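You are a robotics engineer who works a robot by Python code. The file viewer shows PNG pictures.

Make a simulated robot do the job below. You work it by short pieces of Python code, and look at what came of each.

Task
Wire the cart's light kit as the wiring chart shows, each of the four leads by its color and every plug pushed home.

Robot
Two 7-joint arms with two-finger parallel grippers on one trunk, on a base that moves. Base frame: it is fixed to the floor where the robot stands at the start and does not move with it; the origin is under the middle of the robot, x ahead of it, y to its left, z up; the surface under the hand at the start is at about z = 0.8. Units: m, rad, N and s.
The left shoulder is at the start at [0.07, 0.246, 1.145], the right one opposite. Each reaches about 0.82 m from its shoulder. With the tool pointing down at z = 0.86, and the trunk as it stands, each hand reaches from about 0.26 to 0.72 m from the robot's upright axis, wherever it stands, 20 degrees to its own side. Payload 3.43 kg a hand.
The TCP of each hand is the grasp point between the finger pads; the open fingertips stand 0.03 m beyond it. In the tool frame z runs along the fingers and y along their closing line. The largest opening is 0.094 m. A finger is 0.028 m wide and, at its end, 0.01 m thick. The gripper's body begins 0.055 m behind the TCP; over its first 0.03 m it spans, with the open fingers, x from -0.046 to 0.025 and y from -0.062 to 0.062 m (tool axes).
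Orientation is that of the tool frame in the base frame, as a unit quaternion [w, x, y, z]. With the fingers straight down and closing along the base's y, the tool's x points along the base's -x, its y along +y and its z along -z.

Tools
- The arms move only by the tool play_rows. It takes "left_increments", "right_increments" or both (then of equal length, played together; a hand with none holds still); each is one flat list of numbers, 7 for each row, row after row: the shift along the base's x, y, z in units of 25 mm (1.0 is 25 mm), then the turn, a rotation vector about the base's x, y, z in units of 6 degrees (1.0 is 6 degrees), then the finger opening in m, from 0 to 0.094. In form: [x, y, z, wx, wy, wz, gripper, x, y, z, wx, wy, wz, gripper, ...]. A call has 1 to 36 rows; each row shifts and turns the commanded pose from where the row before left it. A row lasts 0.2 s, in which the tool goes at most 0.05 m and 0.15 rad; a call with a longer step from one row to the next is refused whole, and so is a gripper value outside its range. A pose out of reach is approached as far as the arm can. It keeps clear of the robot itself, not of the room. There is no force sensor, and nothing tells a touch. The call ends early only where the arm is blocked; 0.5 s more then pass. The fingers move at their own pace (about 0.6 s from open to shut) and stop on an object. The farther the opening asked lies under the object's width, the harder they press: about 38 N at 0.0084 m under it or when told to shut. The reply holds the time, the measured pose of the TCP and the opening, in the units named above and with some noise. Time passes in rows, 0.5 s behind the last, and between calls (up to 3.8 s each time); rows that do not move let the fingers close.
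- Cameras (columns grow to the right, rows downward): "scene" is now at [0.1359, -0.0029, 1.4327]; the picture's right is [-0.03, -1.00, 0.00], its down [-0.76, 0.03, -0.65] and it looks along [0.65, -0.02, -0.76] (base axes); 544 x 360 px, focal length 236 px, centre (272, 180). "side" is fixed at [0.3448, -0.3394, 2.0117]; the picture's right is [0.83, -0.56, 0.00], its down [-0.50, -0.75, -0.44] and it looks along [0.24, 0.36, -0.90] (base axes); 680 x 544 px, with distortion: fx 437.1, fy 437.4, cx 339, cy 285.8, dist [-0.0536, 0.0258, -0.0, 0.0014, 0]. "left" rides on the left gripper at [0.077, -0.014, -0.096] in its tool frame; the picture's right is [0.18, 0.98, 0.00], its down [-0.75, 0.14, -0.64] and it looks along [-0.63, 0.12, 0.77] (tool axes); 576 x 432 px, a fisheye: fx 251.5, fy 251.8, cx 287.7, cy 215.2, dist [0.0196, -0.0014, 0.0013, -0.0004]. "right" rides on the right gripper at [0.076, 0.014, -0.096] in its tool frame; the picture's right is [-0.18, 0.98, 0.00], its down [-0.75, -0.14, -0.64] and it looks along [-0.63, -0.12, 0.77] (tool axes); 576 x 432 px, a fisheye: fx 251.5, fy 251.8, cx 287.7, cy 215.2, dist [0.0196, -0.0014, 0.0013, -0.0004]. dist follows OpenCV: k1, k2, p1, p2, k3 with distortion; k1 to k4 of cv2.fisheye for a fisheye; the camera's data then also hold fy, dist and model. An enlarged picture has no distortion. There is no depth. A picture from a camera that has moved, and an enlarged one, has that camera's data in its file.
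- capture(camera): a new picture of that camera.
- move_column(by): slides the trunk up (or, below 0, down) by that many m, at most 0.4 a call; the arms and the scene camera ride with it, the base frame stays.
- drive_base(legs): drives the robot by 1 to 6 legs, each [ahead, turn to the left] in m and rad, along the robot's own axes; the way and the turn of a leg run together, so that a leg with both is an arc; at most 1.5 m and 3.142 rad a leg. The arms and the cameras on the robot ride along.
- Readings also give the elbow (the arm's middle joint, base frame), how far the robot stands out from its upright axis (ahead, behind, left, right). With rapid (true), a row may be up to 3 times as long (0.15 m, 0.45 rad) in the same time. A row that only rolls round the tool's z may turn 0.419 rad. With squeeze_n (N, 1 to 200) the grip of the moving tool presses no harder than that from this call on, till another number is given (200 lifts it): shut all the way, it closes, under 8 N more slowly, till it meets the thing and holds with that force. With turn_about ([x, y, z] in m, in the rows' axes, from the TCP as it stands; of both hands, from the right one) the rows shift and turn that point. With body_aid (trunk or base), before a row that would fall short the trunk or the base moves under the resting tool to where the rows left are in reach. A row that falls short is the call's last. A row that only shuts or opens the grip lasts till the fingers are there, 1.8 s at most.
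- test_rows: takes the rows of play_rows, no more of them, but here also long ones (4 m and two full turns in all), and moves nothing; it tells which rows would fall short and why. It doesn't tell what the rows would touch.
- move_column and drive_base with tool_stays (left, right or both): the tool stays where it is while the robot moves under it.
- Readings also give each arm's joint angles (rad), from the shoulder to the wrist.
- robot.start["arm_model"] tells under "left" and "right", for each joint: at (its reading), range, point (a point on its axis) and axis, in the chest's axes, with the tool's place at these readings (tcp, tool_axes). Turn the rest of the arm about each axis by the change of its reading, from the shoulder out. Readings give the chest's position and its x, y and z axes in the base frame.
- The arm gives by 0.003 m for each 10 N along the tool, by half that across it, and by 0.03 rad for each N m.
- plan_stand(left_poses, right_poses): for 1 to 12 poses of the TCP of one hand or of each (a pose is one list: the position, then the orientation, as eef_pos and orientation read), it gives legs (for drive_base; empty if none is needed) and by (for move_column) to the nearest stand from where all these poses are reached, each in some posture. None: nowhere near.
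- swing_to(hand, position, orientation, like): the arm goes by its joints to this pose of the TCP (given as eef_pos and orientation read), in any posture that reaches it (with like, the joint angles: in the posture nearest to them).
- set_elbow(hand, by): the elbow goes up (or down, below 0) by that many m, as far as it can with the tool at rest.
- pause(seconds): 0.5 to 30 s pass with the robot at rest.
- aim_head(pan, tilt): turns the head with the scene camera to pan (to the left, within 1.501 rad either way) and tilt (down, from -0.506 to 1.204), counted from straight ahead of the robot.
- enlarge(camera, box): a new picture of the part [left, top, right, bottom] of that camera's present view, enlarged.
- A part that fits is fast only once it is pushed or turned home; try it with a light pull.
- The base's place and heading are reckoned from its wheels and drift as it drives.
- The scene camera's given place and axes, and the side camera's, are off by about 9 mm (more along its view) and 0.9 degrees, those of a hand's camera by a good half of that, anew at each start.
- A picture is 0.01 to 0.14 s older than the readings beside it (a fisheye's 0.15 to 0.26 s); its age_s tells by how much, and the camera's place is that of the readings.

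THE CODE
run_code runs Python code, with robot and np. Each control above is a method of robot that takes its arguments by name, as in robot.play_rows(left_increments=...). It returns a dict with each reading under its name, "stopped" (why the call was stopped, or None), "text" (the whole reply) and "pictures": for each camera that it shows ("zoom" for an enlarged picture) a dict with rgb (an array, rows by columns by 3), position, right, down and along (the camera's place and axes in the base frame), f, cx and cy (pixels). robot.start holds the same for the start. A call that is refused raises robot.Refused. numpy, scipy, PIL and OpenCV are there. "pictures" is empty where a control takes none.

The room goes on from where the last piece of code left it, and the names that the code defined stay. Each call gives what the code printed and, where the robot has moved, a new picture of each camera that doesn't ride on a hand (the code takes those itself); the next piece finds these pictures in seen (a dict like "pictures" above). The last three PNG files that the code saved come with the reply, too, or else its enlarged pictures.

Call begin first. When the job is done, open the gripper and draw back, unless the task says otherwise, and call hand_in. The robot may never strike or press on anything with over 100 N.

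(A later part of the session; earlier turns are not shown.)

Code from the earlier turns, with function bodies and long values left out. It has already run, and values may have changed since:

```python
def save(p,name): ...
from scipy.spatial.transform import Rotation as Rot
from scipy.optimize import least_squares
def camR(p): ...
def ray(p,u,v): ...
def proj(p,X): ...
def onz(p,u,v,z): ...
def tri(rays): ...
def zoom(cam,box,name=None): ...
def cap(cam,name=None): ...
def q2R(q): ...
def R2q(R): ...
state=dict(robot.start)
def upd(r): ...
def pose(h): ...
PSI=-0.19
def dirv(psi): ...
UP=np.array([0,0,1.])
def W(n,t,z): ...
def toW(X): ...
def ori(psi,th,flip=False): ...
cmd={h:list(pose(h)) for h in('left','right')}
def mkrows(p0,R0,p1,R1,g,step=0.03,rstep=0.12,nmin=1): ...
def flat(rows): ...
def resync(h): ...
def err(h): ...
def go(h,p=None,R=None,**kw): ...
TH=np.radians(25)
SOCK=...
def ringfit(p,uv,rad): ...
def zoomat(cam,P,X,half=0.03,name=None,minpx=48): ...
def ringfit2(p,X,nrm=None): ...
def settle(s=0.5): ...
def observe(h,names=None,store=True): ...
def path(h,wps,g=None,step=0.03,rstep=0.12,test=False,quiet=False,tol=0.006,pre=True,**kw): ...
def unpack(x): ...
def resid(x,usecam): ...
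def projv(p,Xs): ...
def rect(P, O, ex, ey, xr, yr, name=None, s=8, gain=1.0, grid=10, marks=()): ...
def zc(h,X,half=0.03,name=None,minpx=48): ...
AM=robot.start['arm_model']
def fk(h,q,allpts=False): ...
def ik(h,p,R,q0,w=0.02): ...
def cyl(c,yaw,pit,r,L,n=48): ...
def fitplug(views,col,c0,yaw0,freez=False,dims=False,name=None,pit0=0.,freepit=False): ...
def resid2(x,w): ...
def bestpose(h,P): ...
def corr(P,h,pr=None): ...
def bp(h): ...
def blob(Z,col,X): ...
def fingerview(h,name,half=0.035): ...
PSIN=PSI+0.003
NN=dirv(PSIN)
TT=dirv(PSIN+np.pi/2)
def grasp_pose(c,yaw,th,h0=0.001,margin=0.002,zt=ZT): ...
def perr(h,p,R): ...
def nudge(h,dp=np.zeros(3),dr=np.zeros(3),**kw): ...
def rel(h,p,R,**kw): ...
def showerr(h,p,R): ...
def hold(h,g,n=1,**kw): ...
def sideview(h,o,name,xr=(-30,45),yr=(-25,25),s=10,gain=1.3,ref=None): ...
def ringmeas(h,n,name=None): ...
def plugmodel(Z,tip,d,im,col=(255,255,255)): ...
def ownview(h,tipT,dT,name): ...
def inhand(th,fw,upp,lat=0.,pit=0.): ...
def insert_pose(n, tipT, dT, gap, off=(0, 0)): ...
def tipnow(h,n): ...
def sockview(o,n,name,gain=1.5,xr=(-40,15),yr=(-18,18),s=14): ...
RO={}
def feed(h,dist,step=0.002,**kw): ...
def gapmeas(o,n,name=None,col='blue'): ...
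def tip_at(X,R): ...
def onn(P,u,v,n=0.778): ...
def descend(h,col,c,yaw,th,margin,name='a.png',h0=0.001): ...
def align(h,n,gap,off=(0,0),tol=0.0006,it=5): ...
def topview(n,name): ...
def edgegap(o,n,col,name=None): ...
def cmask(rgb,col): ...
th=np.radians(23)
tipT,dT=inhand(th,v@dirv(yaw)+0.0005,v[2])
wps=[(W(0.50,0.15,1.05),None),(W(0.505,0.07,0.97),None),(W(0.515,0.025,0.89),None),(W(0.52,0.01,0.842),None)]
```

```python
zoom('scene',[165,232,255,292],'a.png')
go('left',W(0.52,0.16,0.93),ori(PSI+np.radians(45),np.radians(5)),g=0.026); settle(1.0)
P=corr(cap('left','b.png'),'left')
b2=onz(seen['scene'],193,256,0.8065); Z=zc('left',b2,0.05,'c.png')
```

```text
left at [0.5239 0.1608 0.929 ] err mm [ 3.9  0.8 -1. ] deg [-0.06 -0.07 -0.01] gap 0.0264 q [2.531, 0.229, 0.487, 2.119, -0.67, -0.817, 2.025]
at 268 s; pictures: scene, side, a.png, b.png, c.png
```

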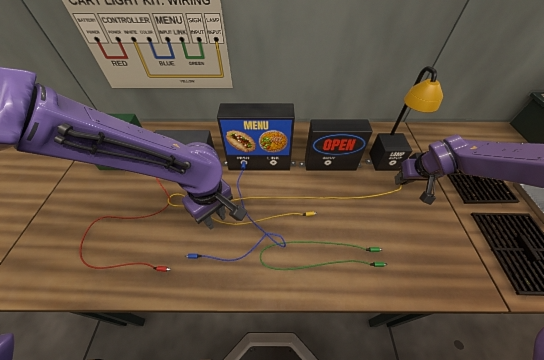

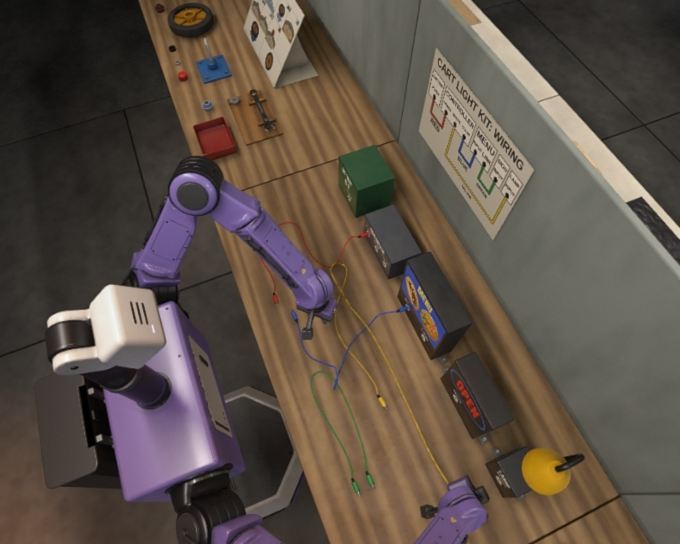

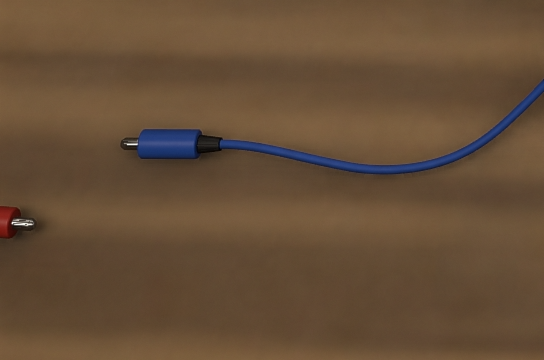

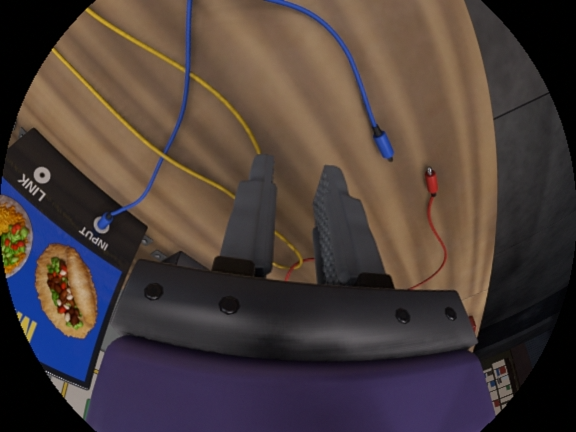

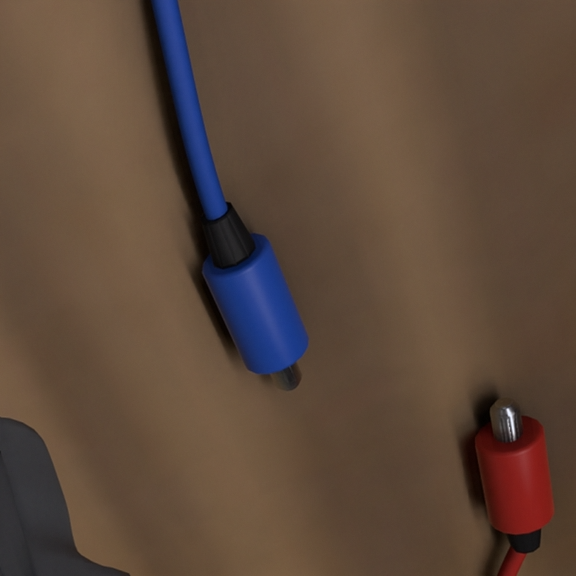

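```python
p,R=insert_pose('lamp',tipT,dT,-0.018)
q=np.array(state['right_joint angles'])
lo,hi=np.array(AM['right']['range']).T; lo=lo.copy(); lo[6]=-4
for q3 in (-0.2,0,0.2,0.4,0.6,0.8,1.0,1.2):
    def f(x):
        a,b=fk('right',x); return np.r_[(a-p)*10,Rot.from_matrix(b@R.T).as_rotvec()*2,x[2]-q3]
    s=least_squares(f,q,bounds=(lo,hi)); print(np.round(s.x,2),round(np.linalg.norm(s.fun),4),'elbow',toW(fk('right',s.x,True)[2][3]))
print(toW(np.array(state['right_elbow'])))
```

```text
[ 2.1   0.37 -0.02  1.25  2.86  0.5  -3.5 ] 0.1985 elbow [ 0.4241 -0.3303  1.2538]
[ 2.08  0.41  0.02  1.23  2.86  0.52 -3.55] 0.0176 elbow [ 0.4221 -0.3398  1.2489]
[ 2.06  0.55  0.2   1.23  2.45  0.57 -3.32] 0.0 elbow [ 0.4102 -0.3705  1.2377]
[ 2.02  0.67  0.4   1.23  2.09  0.66 -3.17] 0.0 elbow [ 0.3984 -0.3968  1.2206]
[ 1.94  0.78  0.6   1.23  1.82  0.76 -3.1 ] 0.0 elbow [ 0.3884 -0.4161  1.2009]
[ 1.85  0.85  0.8   1.23  1.62  0.86 -3.08] 0.0 elbow [ 0.3802 -0.4295  1.1808]
[ 1.74  0.91  1.    1.23  1.45  0.95 -3.08] 0.0 elbow [ 0.3736 -0.4384  1.1613]
[ 1.62  0.95  1.2   1.23  1.31  1.03 -3.1 ] 0.0 elbow [ 0.3682 -0.4439  1.1426]
[ 0.3503 -0.4382  1.2419]
at 268 s; pictures: none, as the robot has not moved
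```

```python
c0=list(state['chest position'])
for dz in (-0.06,-0.10,-0.14):
    state['chest position']=[c0[0],c0[1],c0[2]+dz]
    for q3 in (0.3,0.5,0.7,0.9):
        def f(x):
            a,b=fk('right',x); return np.r_[(a-p)*10,Rot.from_matrix(b@R.T).as_rotvec()*2,x[2]-q3]
        s=least_squares(f,q,bounds=(lo,hi)); print(dz,np.round(s.x,2),round(np.linalg.norm(s.fun),4),'elbow',toW(fk('right',s.x,True)[2][3]))
state['chest position']=c0
```

```text
-0.06 [ 2.19  0.64  0.3   1.27  2.18  0.73 -3.24] 0.0 elbow [ 0.3863 -0.3907  1.1989]
-0.06 [ 2.12  0.76  0.5   1.27  1.9   0.84 -3.16] 0.0 elbow [ 0.3772 -0.4138  1.1776]
-0.06 [ 2.03  0.85  0.7   1.27  1.68  0.94 -3.13] 0.0 elbow [ 0.3704 -0.4299  1.1557]
-0.06 [ 1.92  0.92  0.9   1.27  1.5   1.04 -3.12] 0.0 elbow [ 0.3653 -0.4406  1.1347]
-0.1 [ 2.27  0.64  0.3   1.28  2.16  0.83 -3.27] 0.0 elbow [ 0.3755 -0.3918  1.1755]
-0.1 [ 2.2   0.76  0.5   1.28  1.88  0.93 -3.2 ] 0.0 elbow [ 0.3681 -0.415   1.1533]
-0.1 [ 2.11  0.85  0.7   1.28  1.67  1.03 -3.17] 0.0 elbow [ 0.363  -0.431   1.1308]
-0.1 [ 2.01  0.92  0.9   1.28  1.5   1.13 -3.17] 0.0 elbow [ 0.3596 -0.4417  1.1093]
-0.14 [ 2.34  0.64  0.3   1.27  2.15  0.92 -3.31] 0.0 elbow [ 0.3661 -0.3905  1.1502]
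-0.14 [ 2.28  0.76  0.5   1.27  1.88  1.02 -3.24] 0.0 elbow [ 0.3605 -0.4136  1.1278]
-0.14 [ 2.19  0.85  0.7   1.27  1.67  1.12 -3.22] 0.0 elbow [ 0.3572 -0.4297  1.1052]
-0.14 [ 2.08  0.91  0.9   1.27  1.5   1.22 -3.21] 0.0 elbow [ 0.3555 -0.4404  1.0836]
at 268 s; pictures: none, as the robot has not moved
```

```python
ROLL=0.
def insert_pose(n,tipT,dT,gap,off=(0,0),roll=None):
    roll=ROLL if roll is None else roll
    ang=np.arctan2(-dT[0],dT[2])
    R=Rot.from_rotvec(NN*roll).as_matrix()@ori(PSIN,np.pi/2-ang)
    return SOCK[n]-NN*gap+TT*off[0]+UP*off[1]-R@tipT,R
for rd in (-25,-12,12,25):
    p,R=insert_pose('lamp',tipT,dT,-0.018,roll=np.radians(rd))
    for q3 in (0.3,0.6):
        def f(x):
            a,b=fk('right',x); return np.r_[(a-p)*10,Rot.from_matrix(b@R.T).as_rotvec()*2,x[2]-q3]
        s=least_squares(f,q,bounds=(lo,hi)); print(rd,np.round(s.x,2),round(np.linalg.norm(s.fun),4),'wrist',toW(p-R[:,2]*0.15))
    path('right',[insert_pose('lamp',tipT,dT,0.05,roll=np.radians(rd)),(p,R)],test=True)
```

```text
-25 [ 2.03  0.45  0.3   1.33  1.44  0.77 -2.58] 0.0 wrist [ 0.701  -0.3213  0.9943]
-25 [ 1.92  0.64  0.6   1.33  1.12  0.99 -2.66] 0.0 wrist [ 0.701  -0.3213  0.9943]
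TEST right every row is in reach
-12 [ 2.06  0.54  0.3   1.29  1.81  0.64 -2.85] 0.0 wrist [ 0.7011 -0.3566  1.0062]
-12 [ 1.95  0.72  0.6   1.29  1.44  0.84 -2.83] 0.0 wrist [ 0.7011 -0.3566  1.0062]
TEST right every row is in reach
12 [ 2.    0.66  0.3   1.13  2.68  0.69 -3.63] 0.0 wrist [ 0.7013 -0.4251  1.0062]
12 [ 1.9   0.81  0.6   1.13  2.24  0.77 -3.44] 0.0 wrist [ 0.7013 -0.4251  1.0062]
TEST right right hand would fall short: row 2, 3, 4, 5 (row 2: joint 7 at its end (1 is at the shoulder); short by 0.003 m and 0.087 rad; another posture of the arm reaches the last pose; with body_aid the robot looks for a place from which the rows are in reach)
25 [ 1.9   0.72  0.38  0.99  2.86  0.89 -3.87] 0.0956 wrist [ 0.7014 -0.4604  0.9943]
25 [ 1.82  0.81  0.6   0.97  2.64  0.91 -3.8 ] 0.0 wrist [ 0.7014 -0.4604  0.9943]
TEST right right hand would fall short: row 2, 3, 4, 5, 6, 7 (row 2: joint 7 at its end (1 is at the shoulder); short by 0.003 m and 0.105 rad; another posture of the arm reaches the last pose; with body_aid the robot looks for a place from which the rows are in reach)
at 268 s; pictures: scene, side
```

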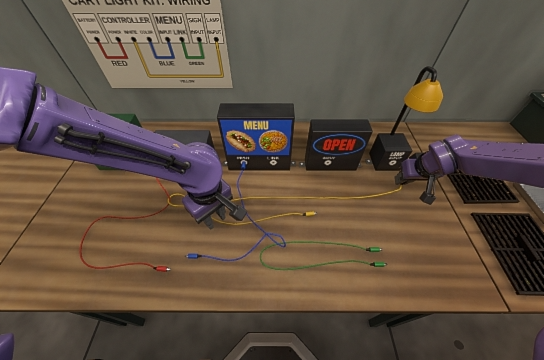

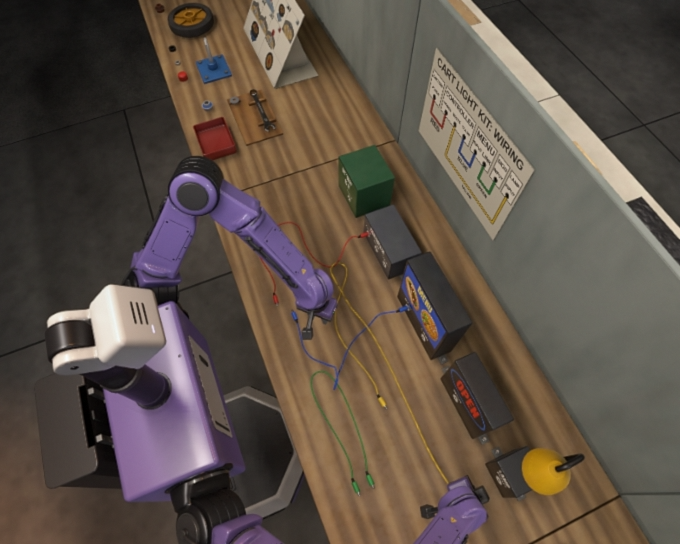

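```python
wps=[(W(0.60,0.03,0.96),ori(PSI-np.radians(10),np.radians(20))),(W(0.68,-0.17,0.94),ori(PSI-np.radians(42),np.radians(30))),(W(0.69,-0.18,0.885),None)]
if path('left',wps,g=0.0,test=True):
    path('left',wps,g=0.0,tol=0.008); settle()
    cap('left','a.png'); sideview('right','left','b.png',xr=(-20,50),yr=(-15,30))
    RO[('left','lamp')]=ringmeas('left','lamp')
```

```text
TEST left every row is in reach
left at [ 0.694  -0.1792  0.8829] err mm [ 4.   0.8 -2.1] deg [ 0.1   0.17 -0.1 ] gap 0.0002 q [1.667, -0.365, 0.967, 0.798, -1.038, -0.824, 0.641]
left lamp ring off mm [-0.01  1.74  1.35] r 10.91
at 273 s; pictures: scene, side, a.png, b.png
```

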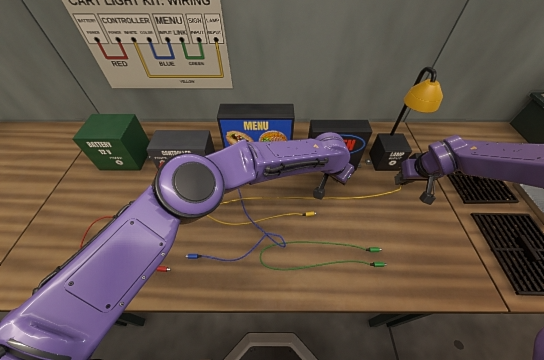

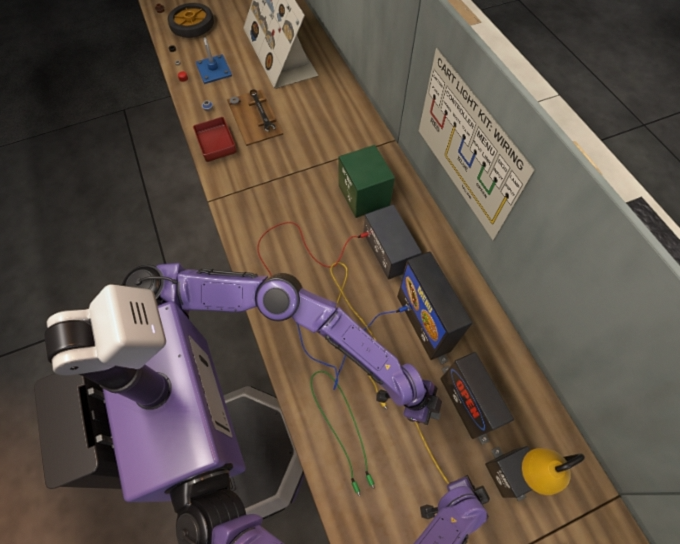

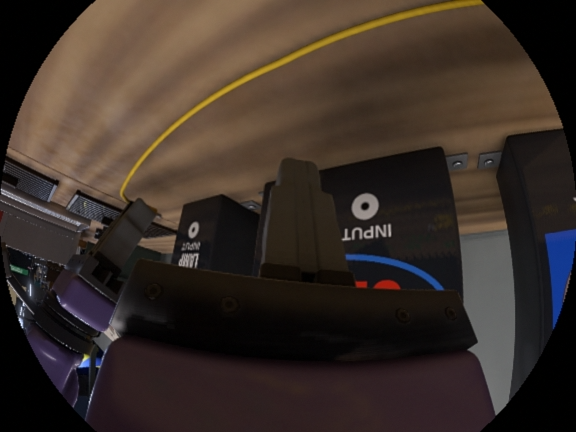

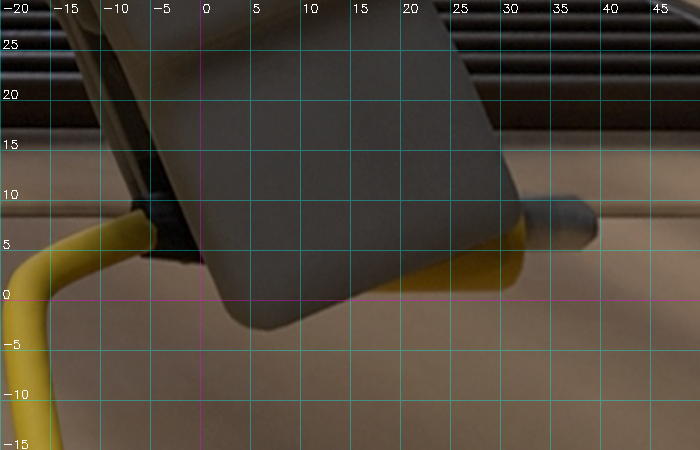

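```python
tipT,dT=inhand(th,0.0393,0.0065); ROLL=np.radians(-16)
p,R=insert_pose('lamp',tipT,dT,0.04,off=(-0.035,0.006)); rel('right',p,R,step=0.012); settle()
X1=ringmeas('right','lamp','c.png')
off=((X1-SOCK['lamp'])@TT*0.7,(X1-SOCK['lamp'])[2]*0.7) if X1 is not None else (0,0)
align('right','lamp',0.02,off,tol=0.0015,it=2)
align('right','lamp',0.004,off)
sockview('left','lamp','a.png'); ownview('right',tipT,dT,'b.png')
```

```text
right at [ 0.7001 -0.4177  0.8778] err mm [-0.9  1.2  0.3] deg [-0.08 -0.07 -0.39] gap 0.0118 q [2.253, 0.632, 0.14, 1.578, 1.52, 0.586, -2.588]
right lamp ring not found
   tip-socket mm (n,t,z) [-18.78  -1.78  -1.16] yaw -0.05 pitch 0.09
   tip-socket mm (n,t,z) [-19.58   0.33  -0.14] yaw -0.01 pitch 0.02
   tip-socket mm (n,t,z) [-4.35  0.25 -0.1 ] yaw -0.05 pitch 0.06
   ring off [-0.   1.1  1. ]
at 279 s; pictures: scene, side, c.png, a.png, b.png
```

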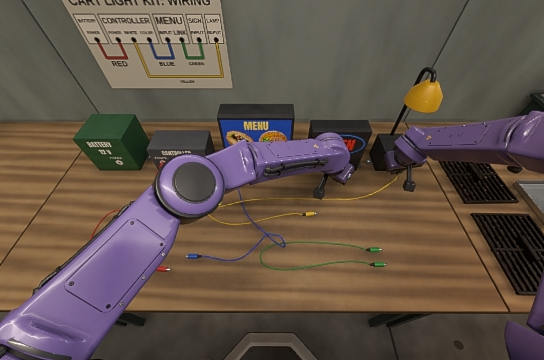

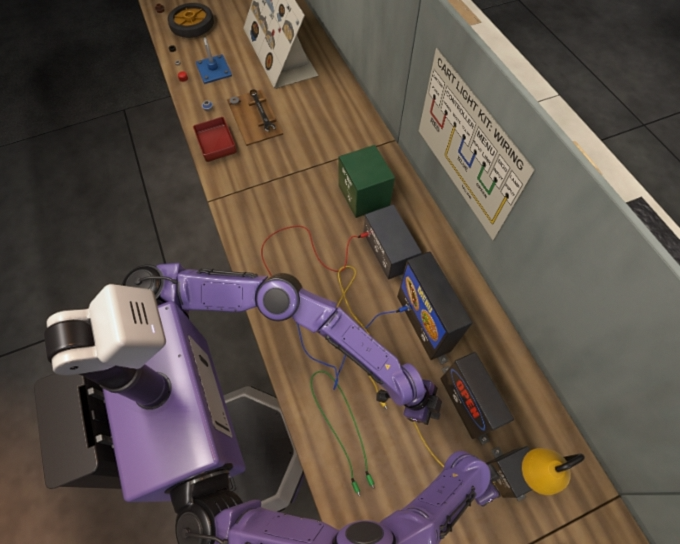

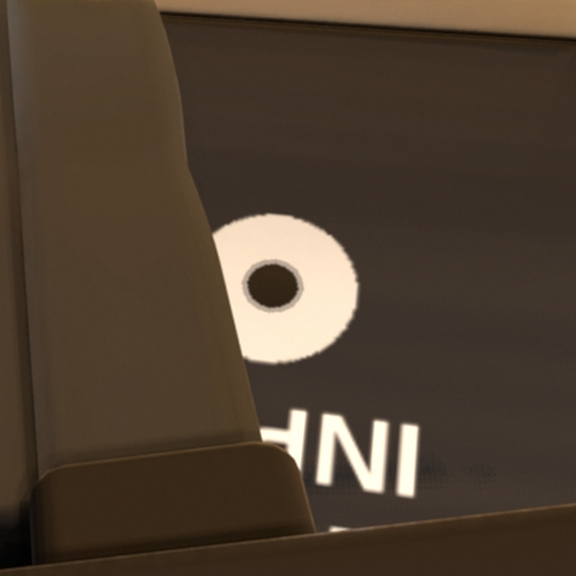

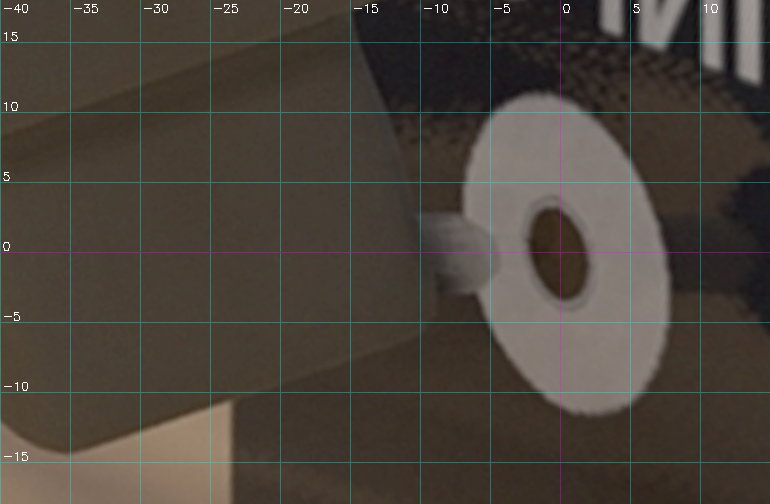

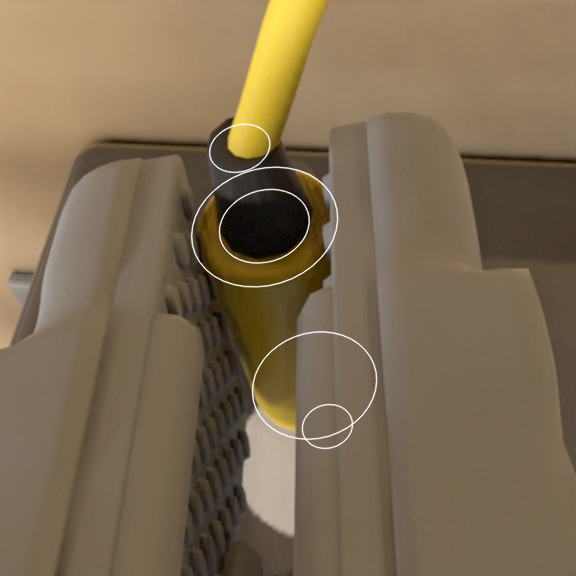

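```python
feed('right',0.007); settle(); v=tipnow('right','lamp'); edgegap('left','lamp','yellow','a.png')
ownview('right',tipT,dT,'b.png')
```

```text
right at [ 0.7426 -0.384   0.8715] err mm [-1.  -0.9  0.6] deg [-0.07 -0.18 -0.37] gap 0.0118 q [2.101, 0.543, 0.276, 1.403, 1.602, 0.656, -2.66]
   tip-socket mm (n,t,z) [ 1.64 -0.92  0.36] yaw -0.1 pitch 0.0
edgegap failed zero-size array to reduction operation maximum which has no identity
at 280 s; pictures: scene, side, a.png, b.png
```

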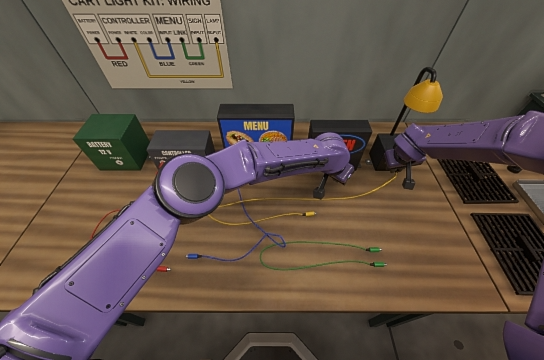

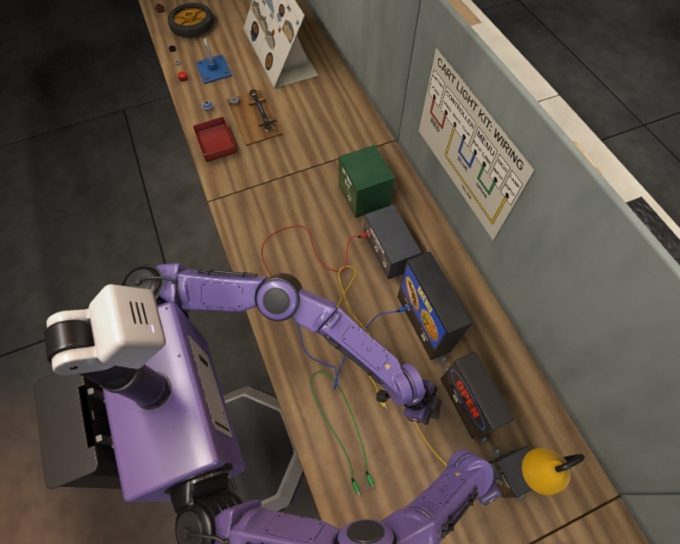

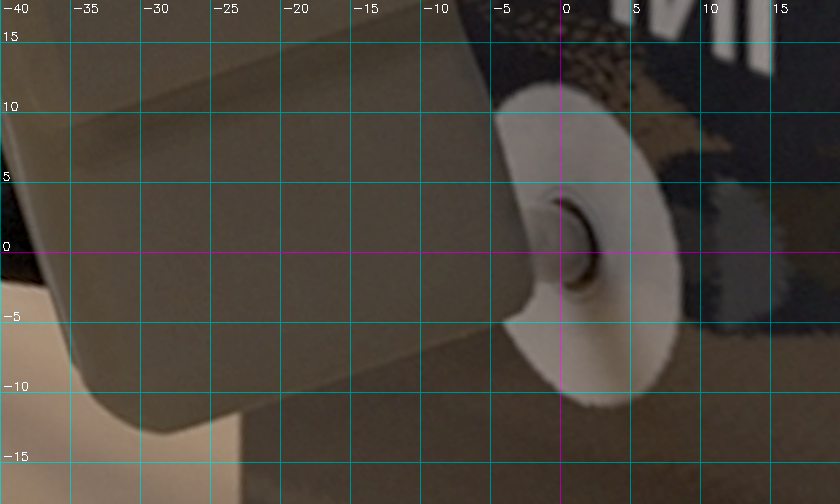

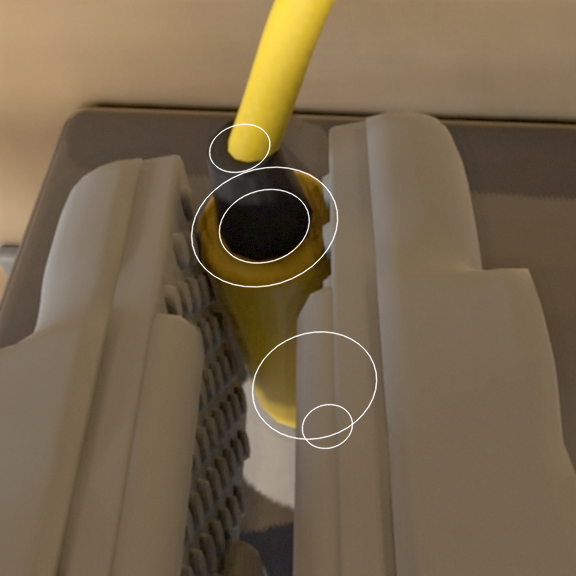

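```python
for dd in (0.005,0.005,0.003,0.0025):
    feed('right',dd); settle(); v=tipnow('right','lamp')
ownview('right',tipT,dT,'b.png'); edgegap('left','lamp','yellow','a.png')
```

```text
right at [ 0.7445 -0.3836  0.8713] err mm [-4.  -0.5  0.4] deg [ 0.15  0.06 -0.48] gap 0.0118 q [2.089, 0.543, 0.284, 1.384, 1.614, 0.667, -2.683]
   tip-socket mm (n,t,z) [ 3.71 -0.08  0.35] yaw -0.21 pitch -0.25
right at [ 0.7476 -0.3834  0.8712] err mm [-6.  -0.4  0.3] deg [ 0.12  0.41 -0.52] gap 0.0118 q [2.073, 0.538, 0.298, 1.358, 1.63, 0.684, -2.707]
   tip-socket mm (n,t,z) [ 5.98 -0.83  0.84] yaw -0.51 pitch -0.54
right at [ 0.7518 -0.3848  0.8706] err mm [-4.7 -1.8 -0.3] deg [ 0.01  0.4  -0.54] gap 0.0118 q [2.061, 0.536, 0.309, 1.339, 1.639, 0.689, -2.726]
   tip-socket mm (n,t,z) [10.25 -0.87  0.89] yaw -0.4 pitch -0.45
right at [ 0.7519 -0.3848  0.8708] err mm [-7.1 -1.8 -0.1] deg [ 0.09  0.63 -0.56] gap 0.0118 q [2.054, 0.536, 0.316, 1.326, 1.648, 0.698, -2.742]
   tip-socket mm (n,t,z) [10.45 -1.02  0.37] yaw -0.4 pitch -0.72
   ring edge 8.79 plug edge -32.79 -> gap 38.60
at 286 s; pictures: scene, side, b.png, a.png
```

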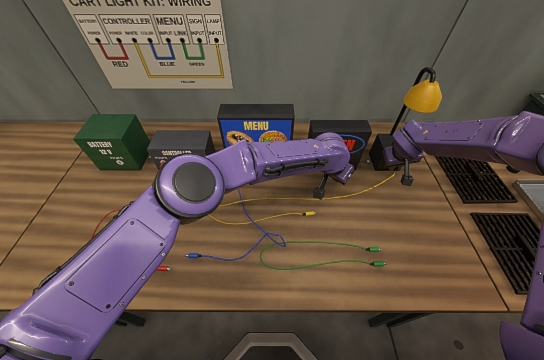

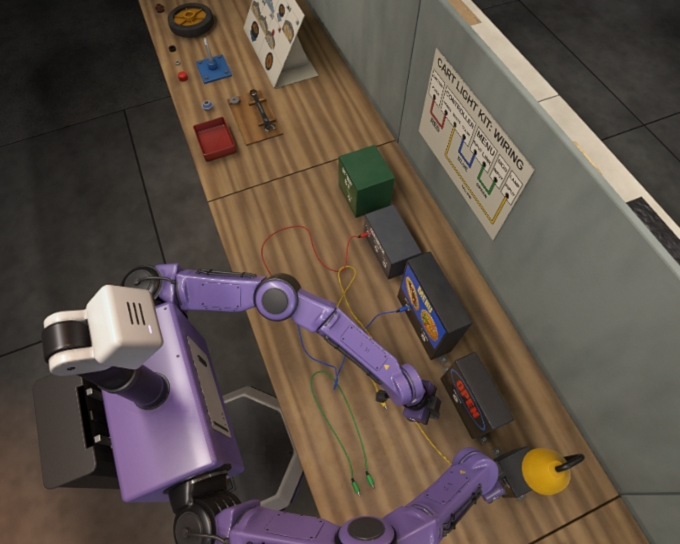

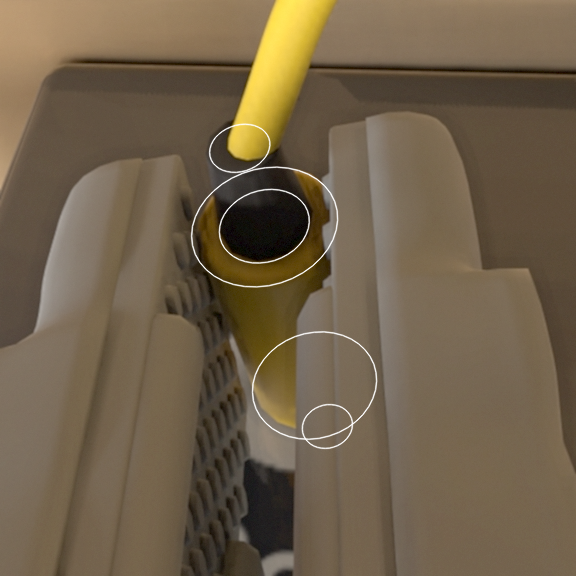

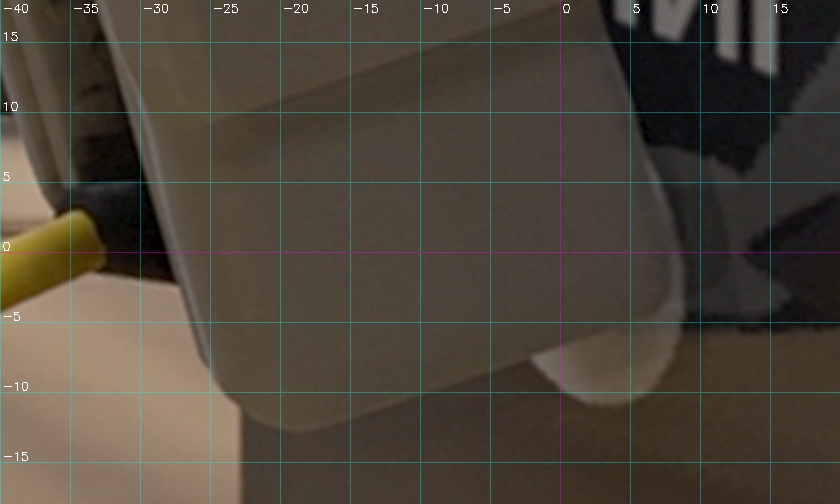

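```python
def release(h,n,back,o,col,name='a.png'):
    feed(h,-back-0.0015); settle(); tipnow(h,n)
    feed(h,0.002); hold(h,0.027,2)
    R=cmd[h][1]; u=np.cross(NN,R[:,1]); u=u/np.linalg.norm(u)*np.sign(u[2])
    nudge(h,-NN*0.02+u*0.035,step=0.01,tol=0.008); settle(); edgegap(o,n,col,name)
release('right','lamp',0.0065,'left','yellow')
ownview('right',tipT,dT,'b.png')
```

```text
right at [ 0.7514 -0.385   0.8702] err mm [ 0.4 -2.  -0.7] deg [ 0.04 -0.39 -0.21] gap 0.0118 q [2.077, 0.541, 0.295, 1.365, 1.613, 0.665, -2.686]
   tip-socket mm (n,t,z) [10.64 -0.8   0.25] yaw 0.1 pitch 0.35
right at [ 0.7515 -0.385   0.8702] err mm [-1.5 -2.  -0.7] deg [ 0.04 -0.3  -0.34] gap 0.0118 q [2.072, 0.541, 0.3, 1.356, 1.618, 0.67, -2.697]
right gap 0.0268
right at [ 0.7335 -0.3726  0.9035] err mm [ 0.4  0.9 -1.1] deg [ 0.02 -0.15 -0.24] gap 0.0268 q [2.225, 0.539, 0.241, 1.506, 1.604, 0.691, -2.651]
   ring edge 8.43 plug edge 4.79 -> gap 0.70
at 292 s; pictures: scene, side, a.png, b.png
```

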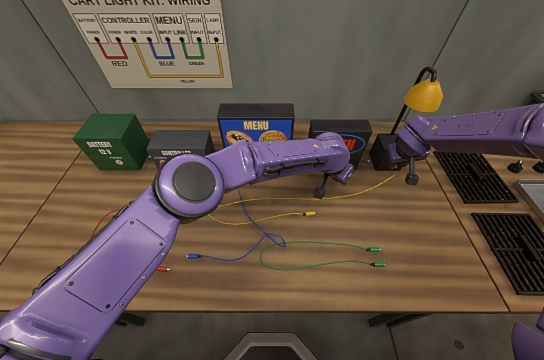

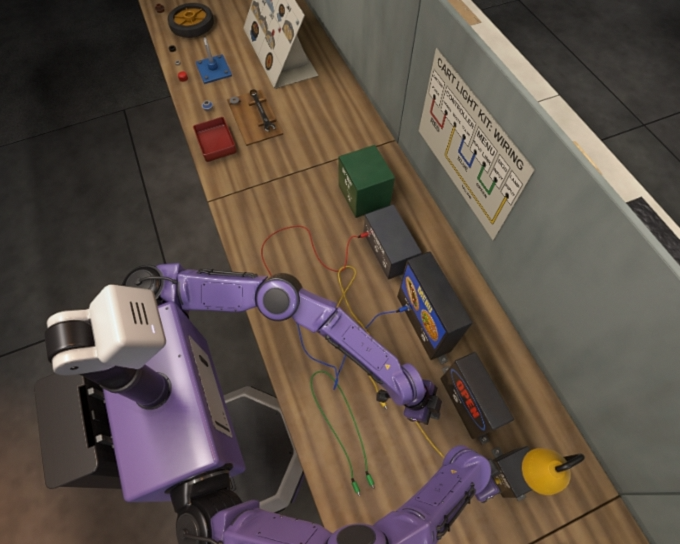

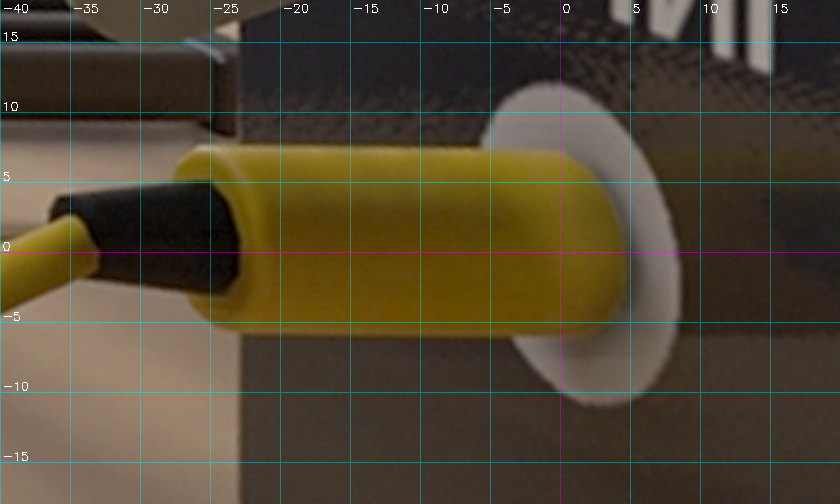

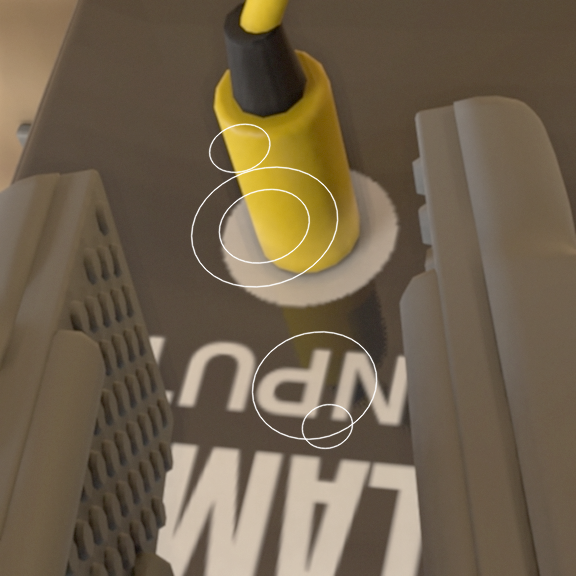

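```python
ROLL=0.
go('right',W(0.62,-0.32,0.96),ori(PSI,TH),g=0.0)
path('left',[(W(0.68,-0.16,0.95),None),(W(0.58,0.05,0.96),ori(PSI,np.radians(15))),(W(0.53,0.19,0.92),ori(PSI+np.radians(45),np.radians(8)))],g=0.026,tol=0.008); settle()
b2=onz(seen['scene'],193,256,0.8065)
Z=zc('left',b2,0.04); fit=fitplug([Z],'blue',b2,PSI+np.radians(85),name='a.png')
th=np.radians(17); c,yaw=fit[0],fit[1]
gp,gR=grasp_pose(c,yaw,th,margin=0.004)
go('left',gp+UP*0.03,gR,tol=0.008); settle()
Z=zc('left',c,0.035); fit=fitplug([Z],'blue',c,yaw,name='b.png')
fw,upp,lat,d=descend('left','blue',fit[0],fit[1],th,0.004,name='c.png')
```

```text
right at [ 0.6182 -0.3195  0.9592] err mm [-1.8  0.5 -0.8] deg [ 0.13 -0.07 -0.26] gap 0.0 q [2.742, 0.782, 0.065, 2.063, 1.559, 0.644, -2.503]
left at [0.5355 0.1894 0.919 ] err mm [ 5.5 -0.6 -1. ] deg [-0.23  0.1  -0.19] gap 0.0259 q [2.527, 0.234, 0.414, 2.126, -0.771, -0.766, 2.021]
blue centre [0.4684 0.2308 0.8065] yaw 90.8 pit 0.0 r 0.0065 L 0.026 rms [0.24]
left at [0.4741 0.218  0.8626] err mm [ 5.5  0.3 -1.2] deg [-0.32 -0.31 -0.13] gap 0.0259 q [2.517, -0.175, 0.284, 2.222, -0.574, -0.553, 2.726]
blue centre [0.4677 0.2313 0.8065] yaw 90.6 pit 0.0 r 0.0065 L 0.026 rms [0.24]
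left at [0.4679 0.2174 0.8393] err mm [ 5.4 -0.5 -1.5] deg [-0.28  0.17 -0.02] gap 0.0259 q [2.45, -0.232, 0.262, 2.21, -0.593, -0.48, 2.735]
   left to go mm [ 0.3  1.3 -5.4] deg [ 0.15 -0.43  0.04]
blue centre [0.4684 0.2299 0.8065] yaw 90.7 pit 0.0 r 0.0065 L 0.026 rms [0.3]
left at [0.4675 0.2165 0.8343] err mm [ 4.  -1.3 -1.1] deg [-0.39 -0.05  0.02] gap 0.0259 q [2.438, -0.255, 0.255, 2.204, -0.602, -0.452, 2.742]
   left to go mm [ 0.8  0.  -0.2] deg [0.12 0.08 0.02]
blue centre [0.4679 0.2301 0.8065] yaw 90.7 pit 0.0 r 0.0065 L 0.026 rms [0.29]
   pin tip from rear corner: fw 41.1 up 5.3 lat -0.2
at 303 s; pictures: scene, side, a.png, b.png, c.png
```

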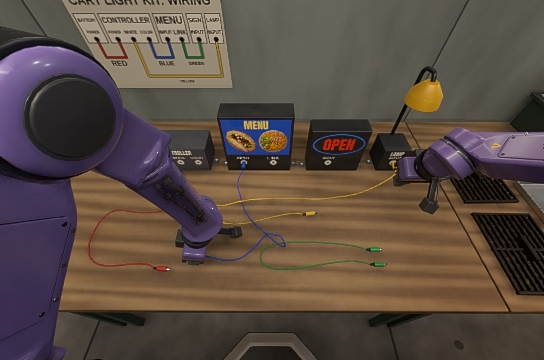

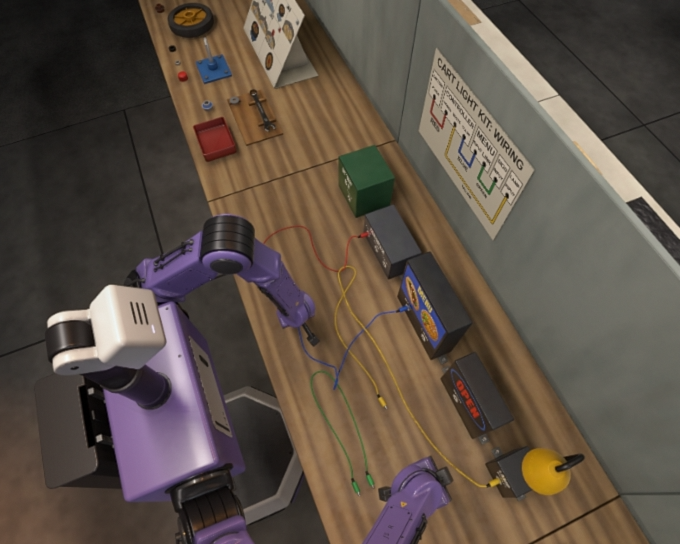

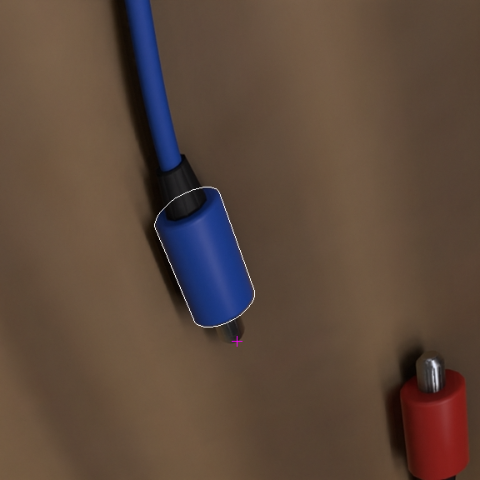

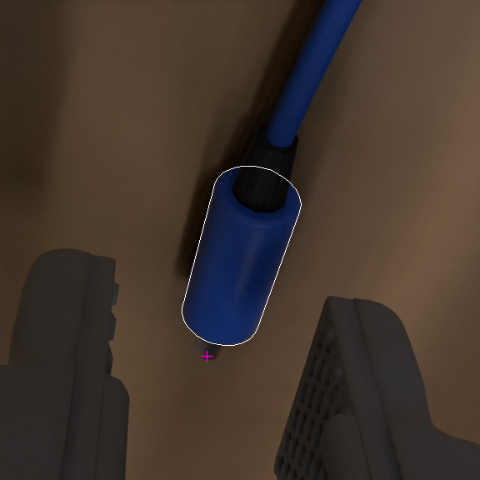

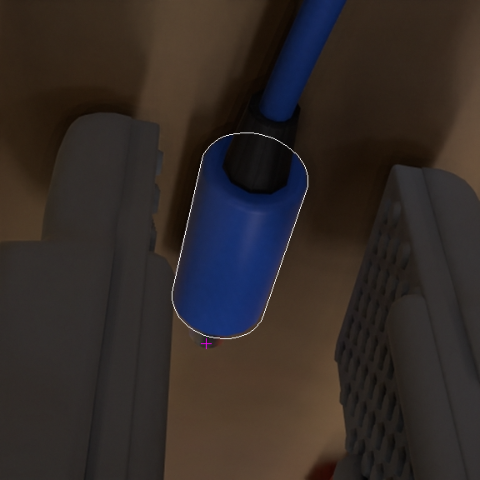

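```python
hold('left',0.0,3,squeeze_n=30); resync('left')
nudge('left',UP*0.055,step=0.01)
tipT,dT=inhand(th,fw,upp+0.0003)
p,R=insert_pose('ccol',tipT,dT,0.045,off=(0.04,0.012))
path('left',[(W(0.56,0.25,0.90),ori(PSI+np.radians(50),th)),(W(0.65,0.29,0.90),ori(PSI+np.radians(10),th)),(p,R)],step=0.015,rstep=0.08,tol=0.008); settle()
X1=ringmeas('left','ccol')
path('right',[(W(0.64,-0.05,0.96),ori(PSI+np.radians(25),np.radians(30))),(W(0.68,0.05,0.94),ori(PSI+np.radians(38),np.radians(35))),(W(0.685,0.055,0.89),None)])
settle(); cap('right','a.png'); RO[('right','ccol')]=ringmeas('right','ccol')
p,R=insert_pose('ccol',tipT,dT,0.03,off=(0,0.003)); rel('left',p,R,step=0.015,tol=0.008); settle()
sideview('left','right','b.png',xr=(-20,50),yr=(-15,30)); ownview('left',tipT,dT,'c.png')
```

```text
left gap 0.012
left at [0.467  0.2167 0.8888] err mm [-0.6  0.2 -0.4] deg [0. 0. 0.] gap 0.012 q [2.608, -0.117, 0.318, 2.269, -0.543, -0.63, 2.723]
left at [0.6984 0.3101 0.883 ] err mm [ 2.5  0.9 -1.2] deg [-0.04 -0.09  0.15] gap 0.012 q [2.169, 0.6, 0.452, 1.614, -1.023, -0.754, 0.887]
left ccol ring off mm [-0.    0.58 -0.83] r 11.04
right at [0.6847 0.0552 0.8902] err mm [-0.3  0.2  0.2] deg [-0.07  0.16 -0.19] gap 0.0 q [2.042, 0.061, 0.691, 1.574, 1.429, 0.387, -2.257]
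right ccol ring off mm [ 0.   -0.36  0.53] r 10.95
left at [0.7107 0.268  0.8755] err mm [2.2 0.1 0.6] deg [-0.06 -0.21 -0.33] gap 0.012 q [2.098, 0.49, 0.504, 1.55, -1.005, -0.754, 0.944]
at 317 s; pictures: scene, side, a.png, b.png, c.png
```

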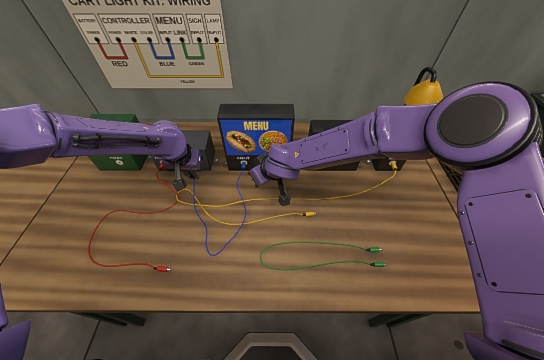

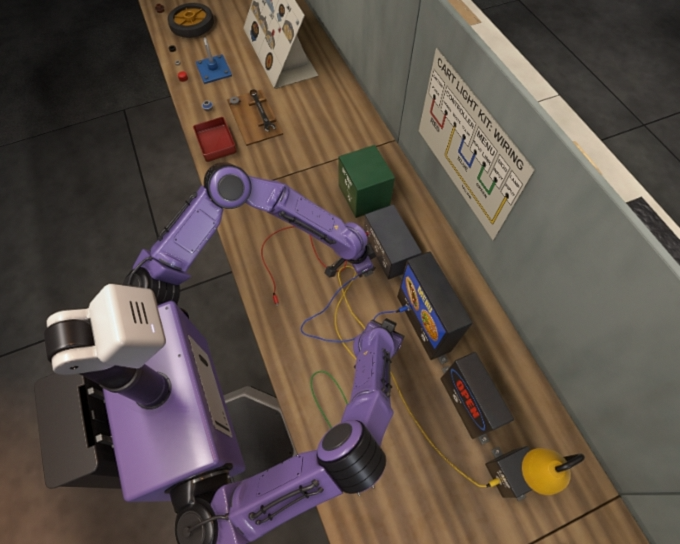

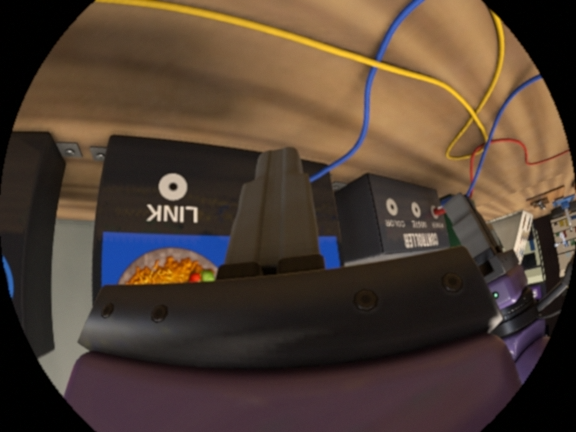

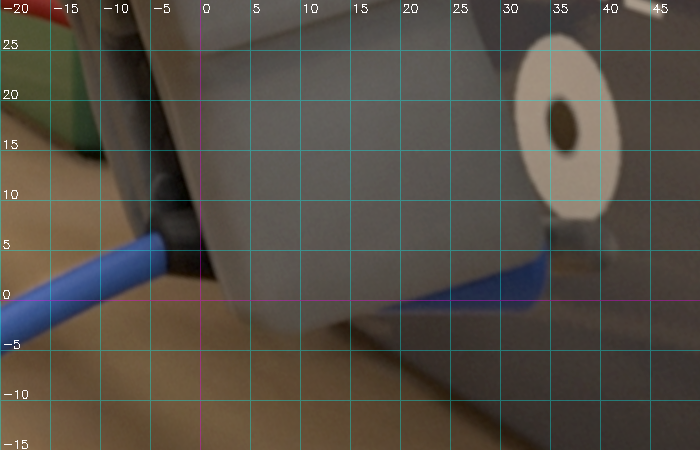

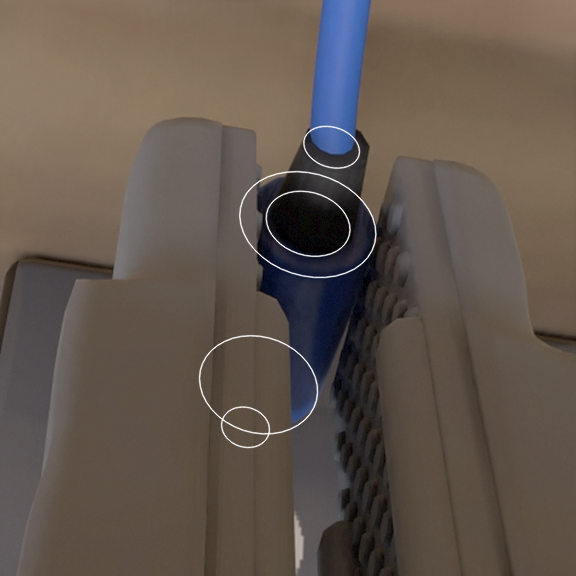

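```python
tipT,dT=inhand(th,0.0413,0.0055)
align('left','ccol',0.014,(0,0),tol=0.001,it=2)
align('left','ccol',0.004,(0,-0.0002))
sockview('right','ccol','a.png')
```

```text
tip-socket mm (n,t,z) [-15.87   0.79   0.02] yaw -0.35 pitch 0.11
   tip-socket mm (n,t,z) [-14.49  -0.14  -0.3 ] yaw -0.4 pitch 0.07
   tip-socket mm (n,t,z) [-2.6  -1.03 -0.22] yaw -0.52 pitch 0.07
   tip-socket mm (n,t,z) [-3.17  1.16  0.37] yaw 0.04 pitch 0.12
   tip-socket mm (n,t,z) [-4.8   0.45 -0.76] yaw 0.01 pitch 0.11
at 323 s; pictures: scene, side, a.png
```

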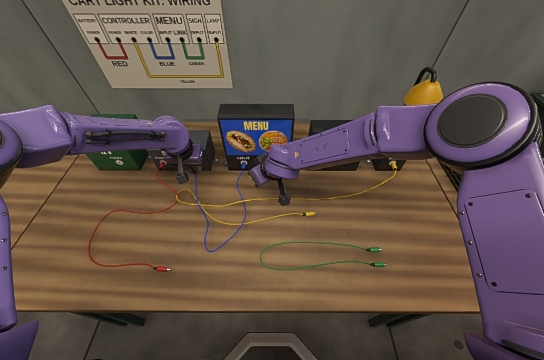

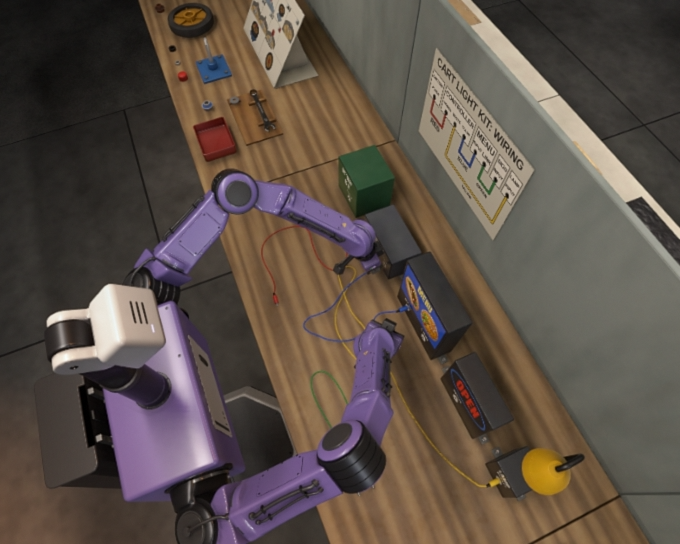

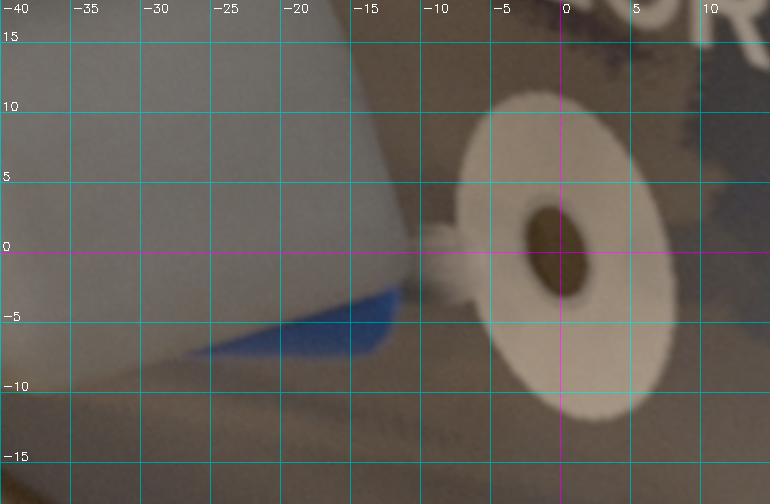

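```python
nudge('left',NN*0.003+UP*0.0007,step=0.002); settle(); tipnow('left','ccol'); sockview('right','ccol','a.png')
feed('left',0.005); settle(); v=tipnow('left','ccol'); edgegap('right','ccol','blue','b.png'); ownview('left',tipT,dT,'c.png')
```

```text
left at [0.7375 0.2692 0.8719] err mm [0.1 0.8 0.1] deg [-0.16 -0.38 -0.27] gap 0.012 q [2.016, 0.457, 0.552, 1.398, -0.927, -0.796, 0.867]
   tip-socket mm (n,t,z) [-2.7  -0.17 -0.06] yaw 0.08 pitch 0.06
   ring off [ 0.   -0.73  0.41]
left at [0.743  0.2701 0.8729] err mm [0.6 1.6 1.1] deg [-0.14 -0.27 -0.5 ] gap 0.012 q [2.004, 0.452, 0.56, 1.374, -0.913, -0.808, 0.853]
   tip-socket mm (n,t,z) [2.29 0.51 0.89] yaw -0.06 pitch -0.04
   ring edge 8.50 plug edge -4.21 -> gap 9.57
at 326 s; pictures: scene, side, a.png, b.png, c.png
```

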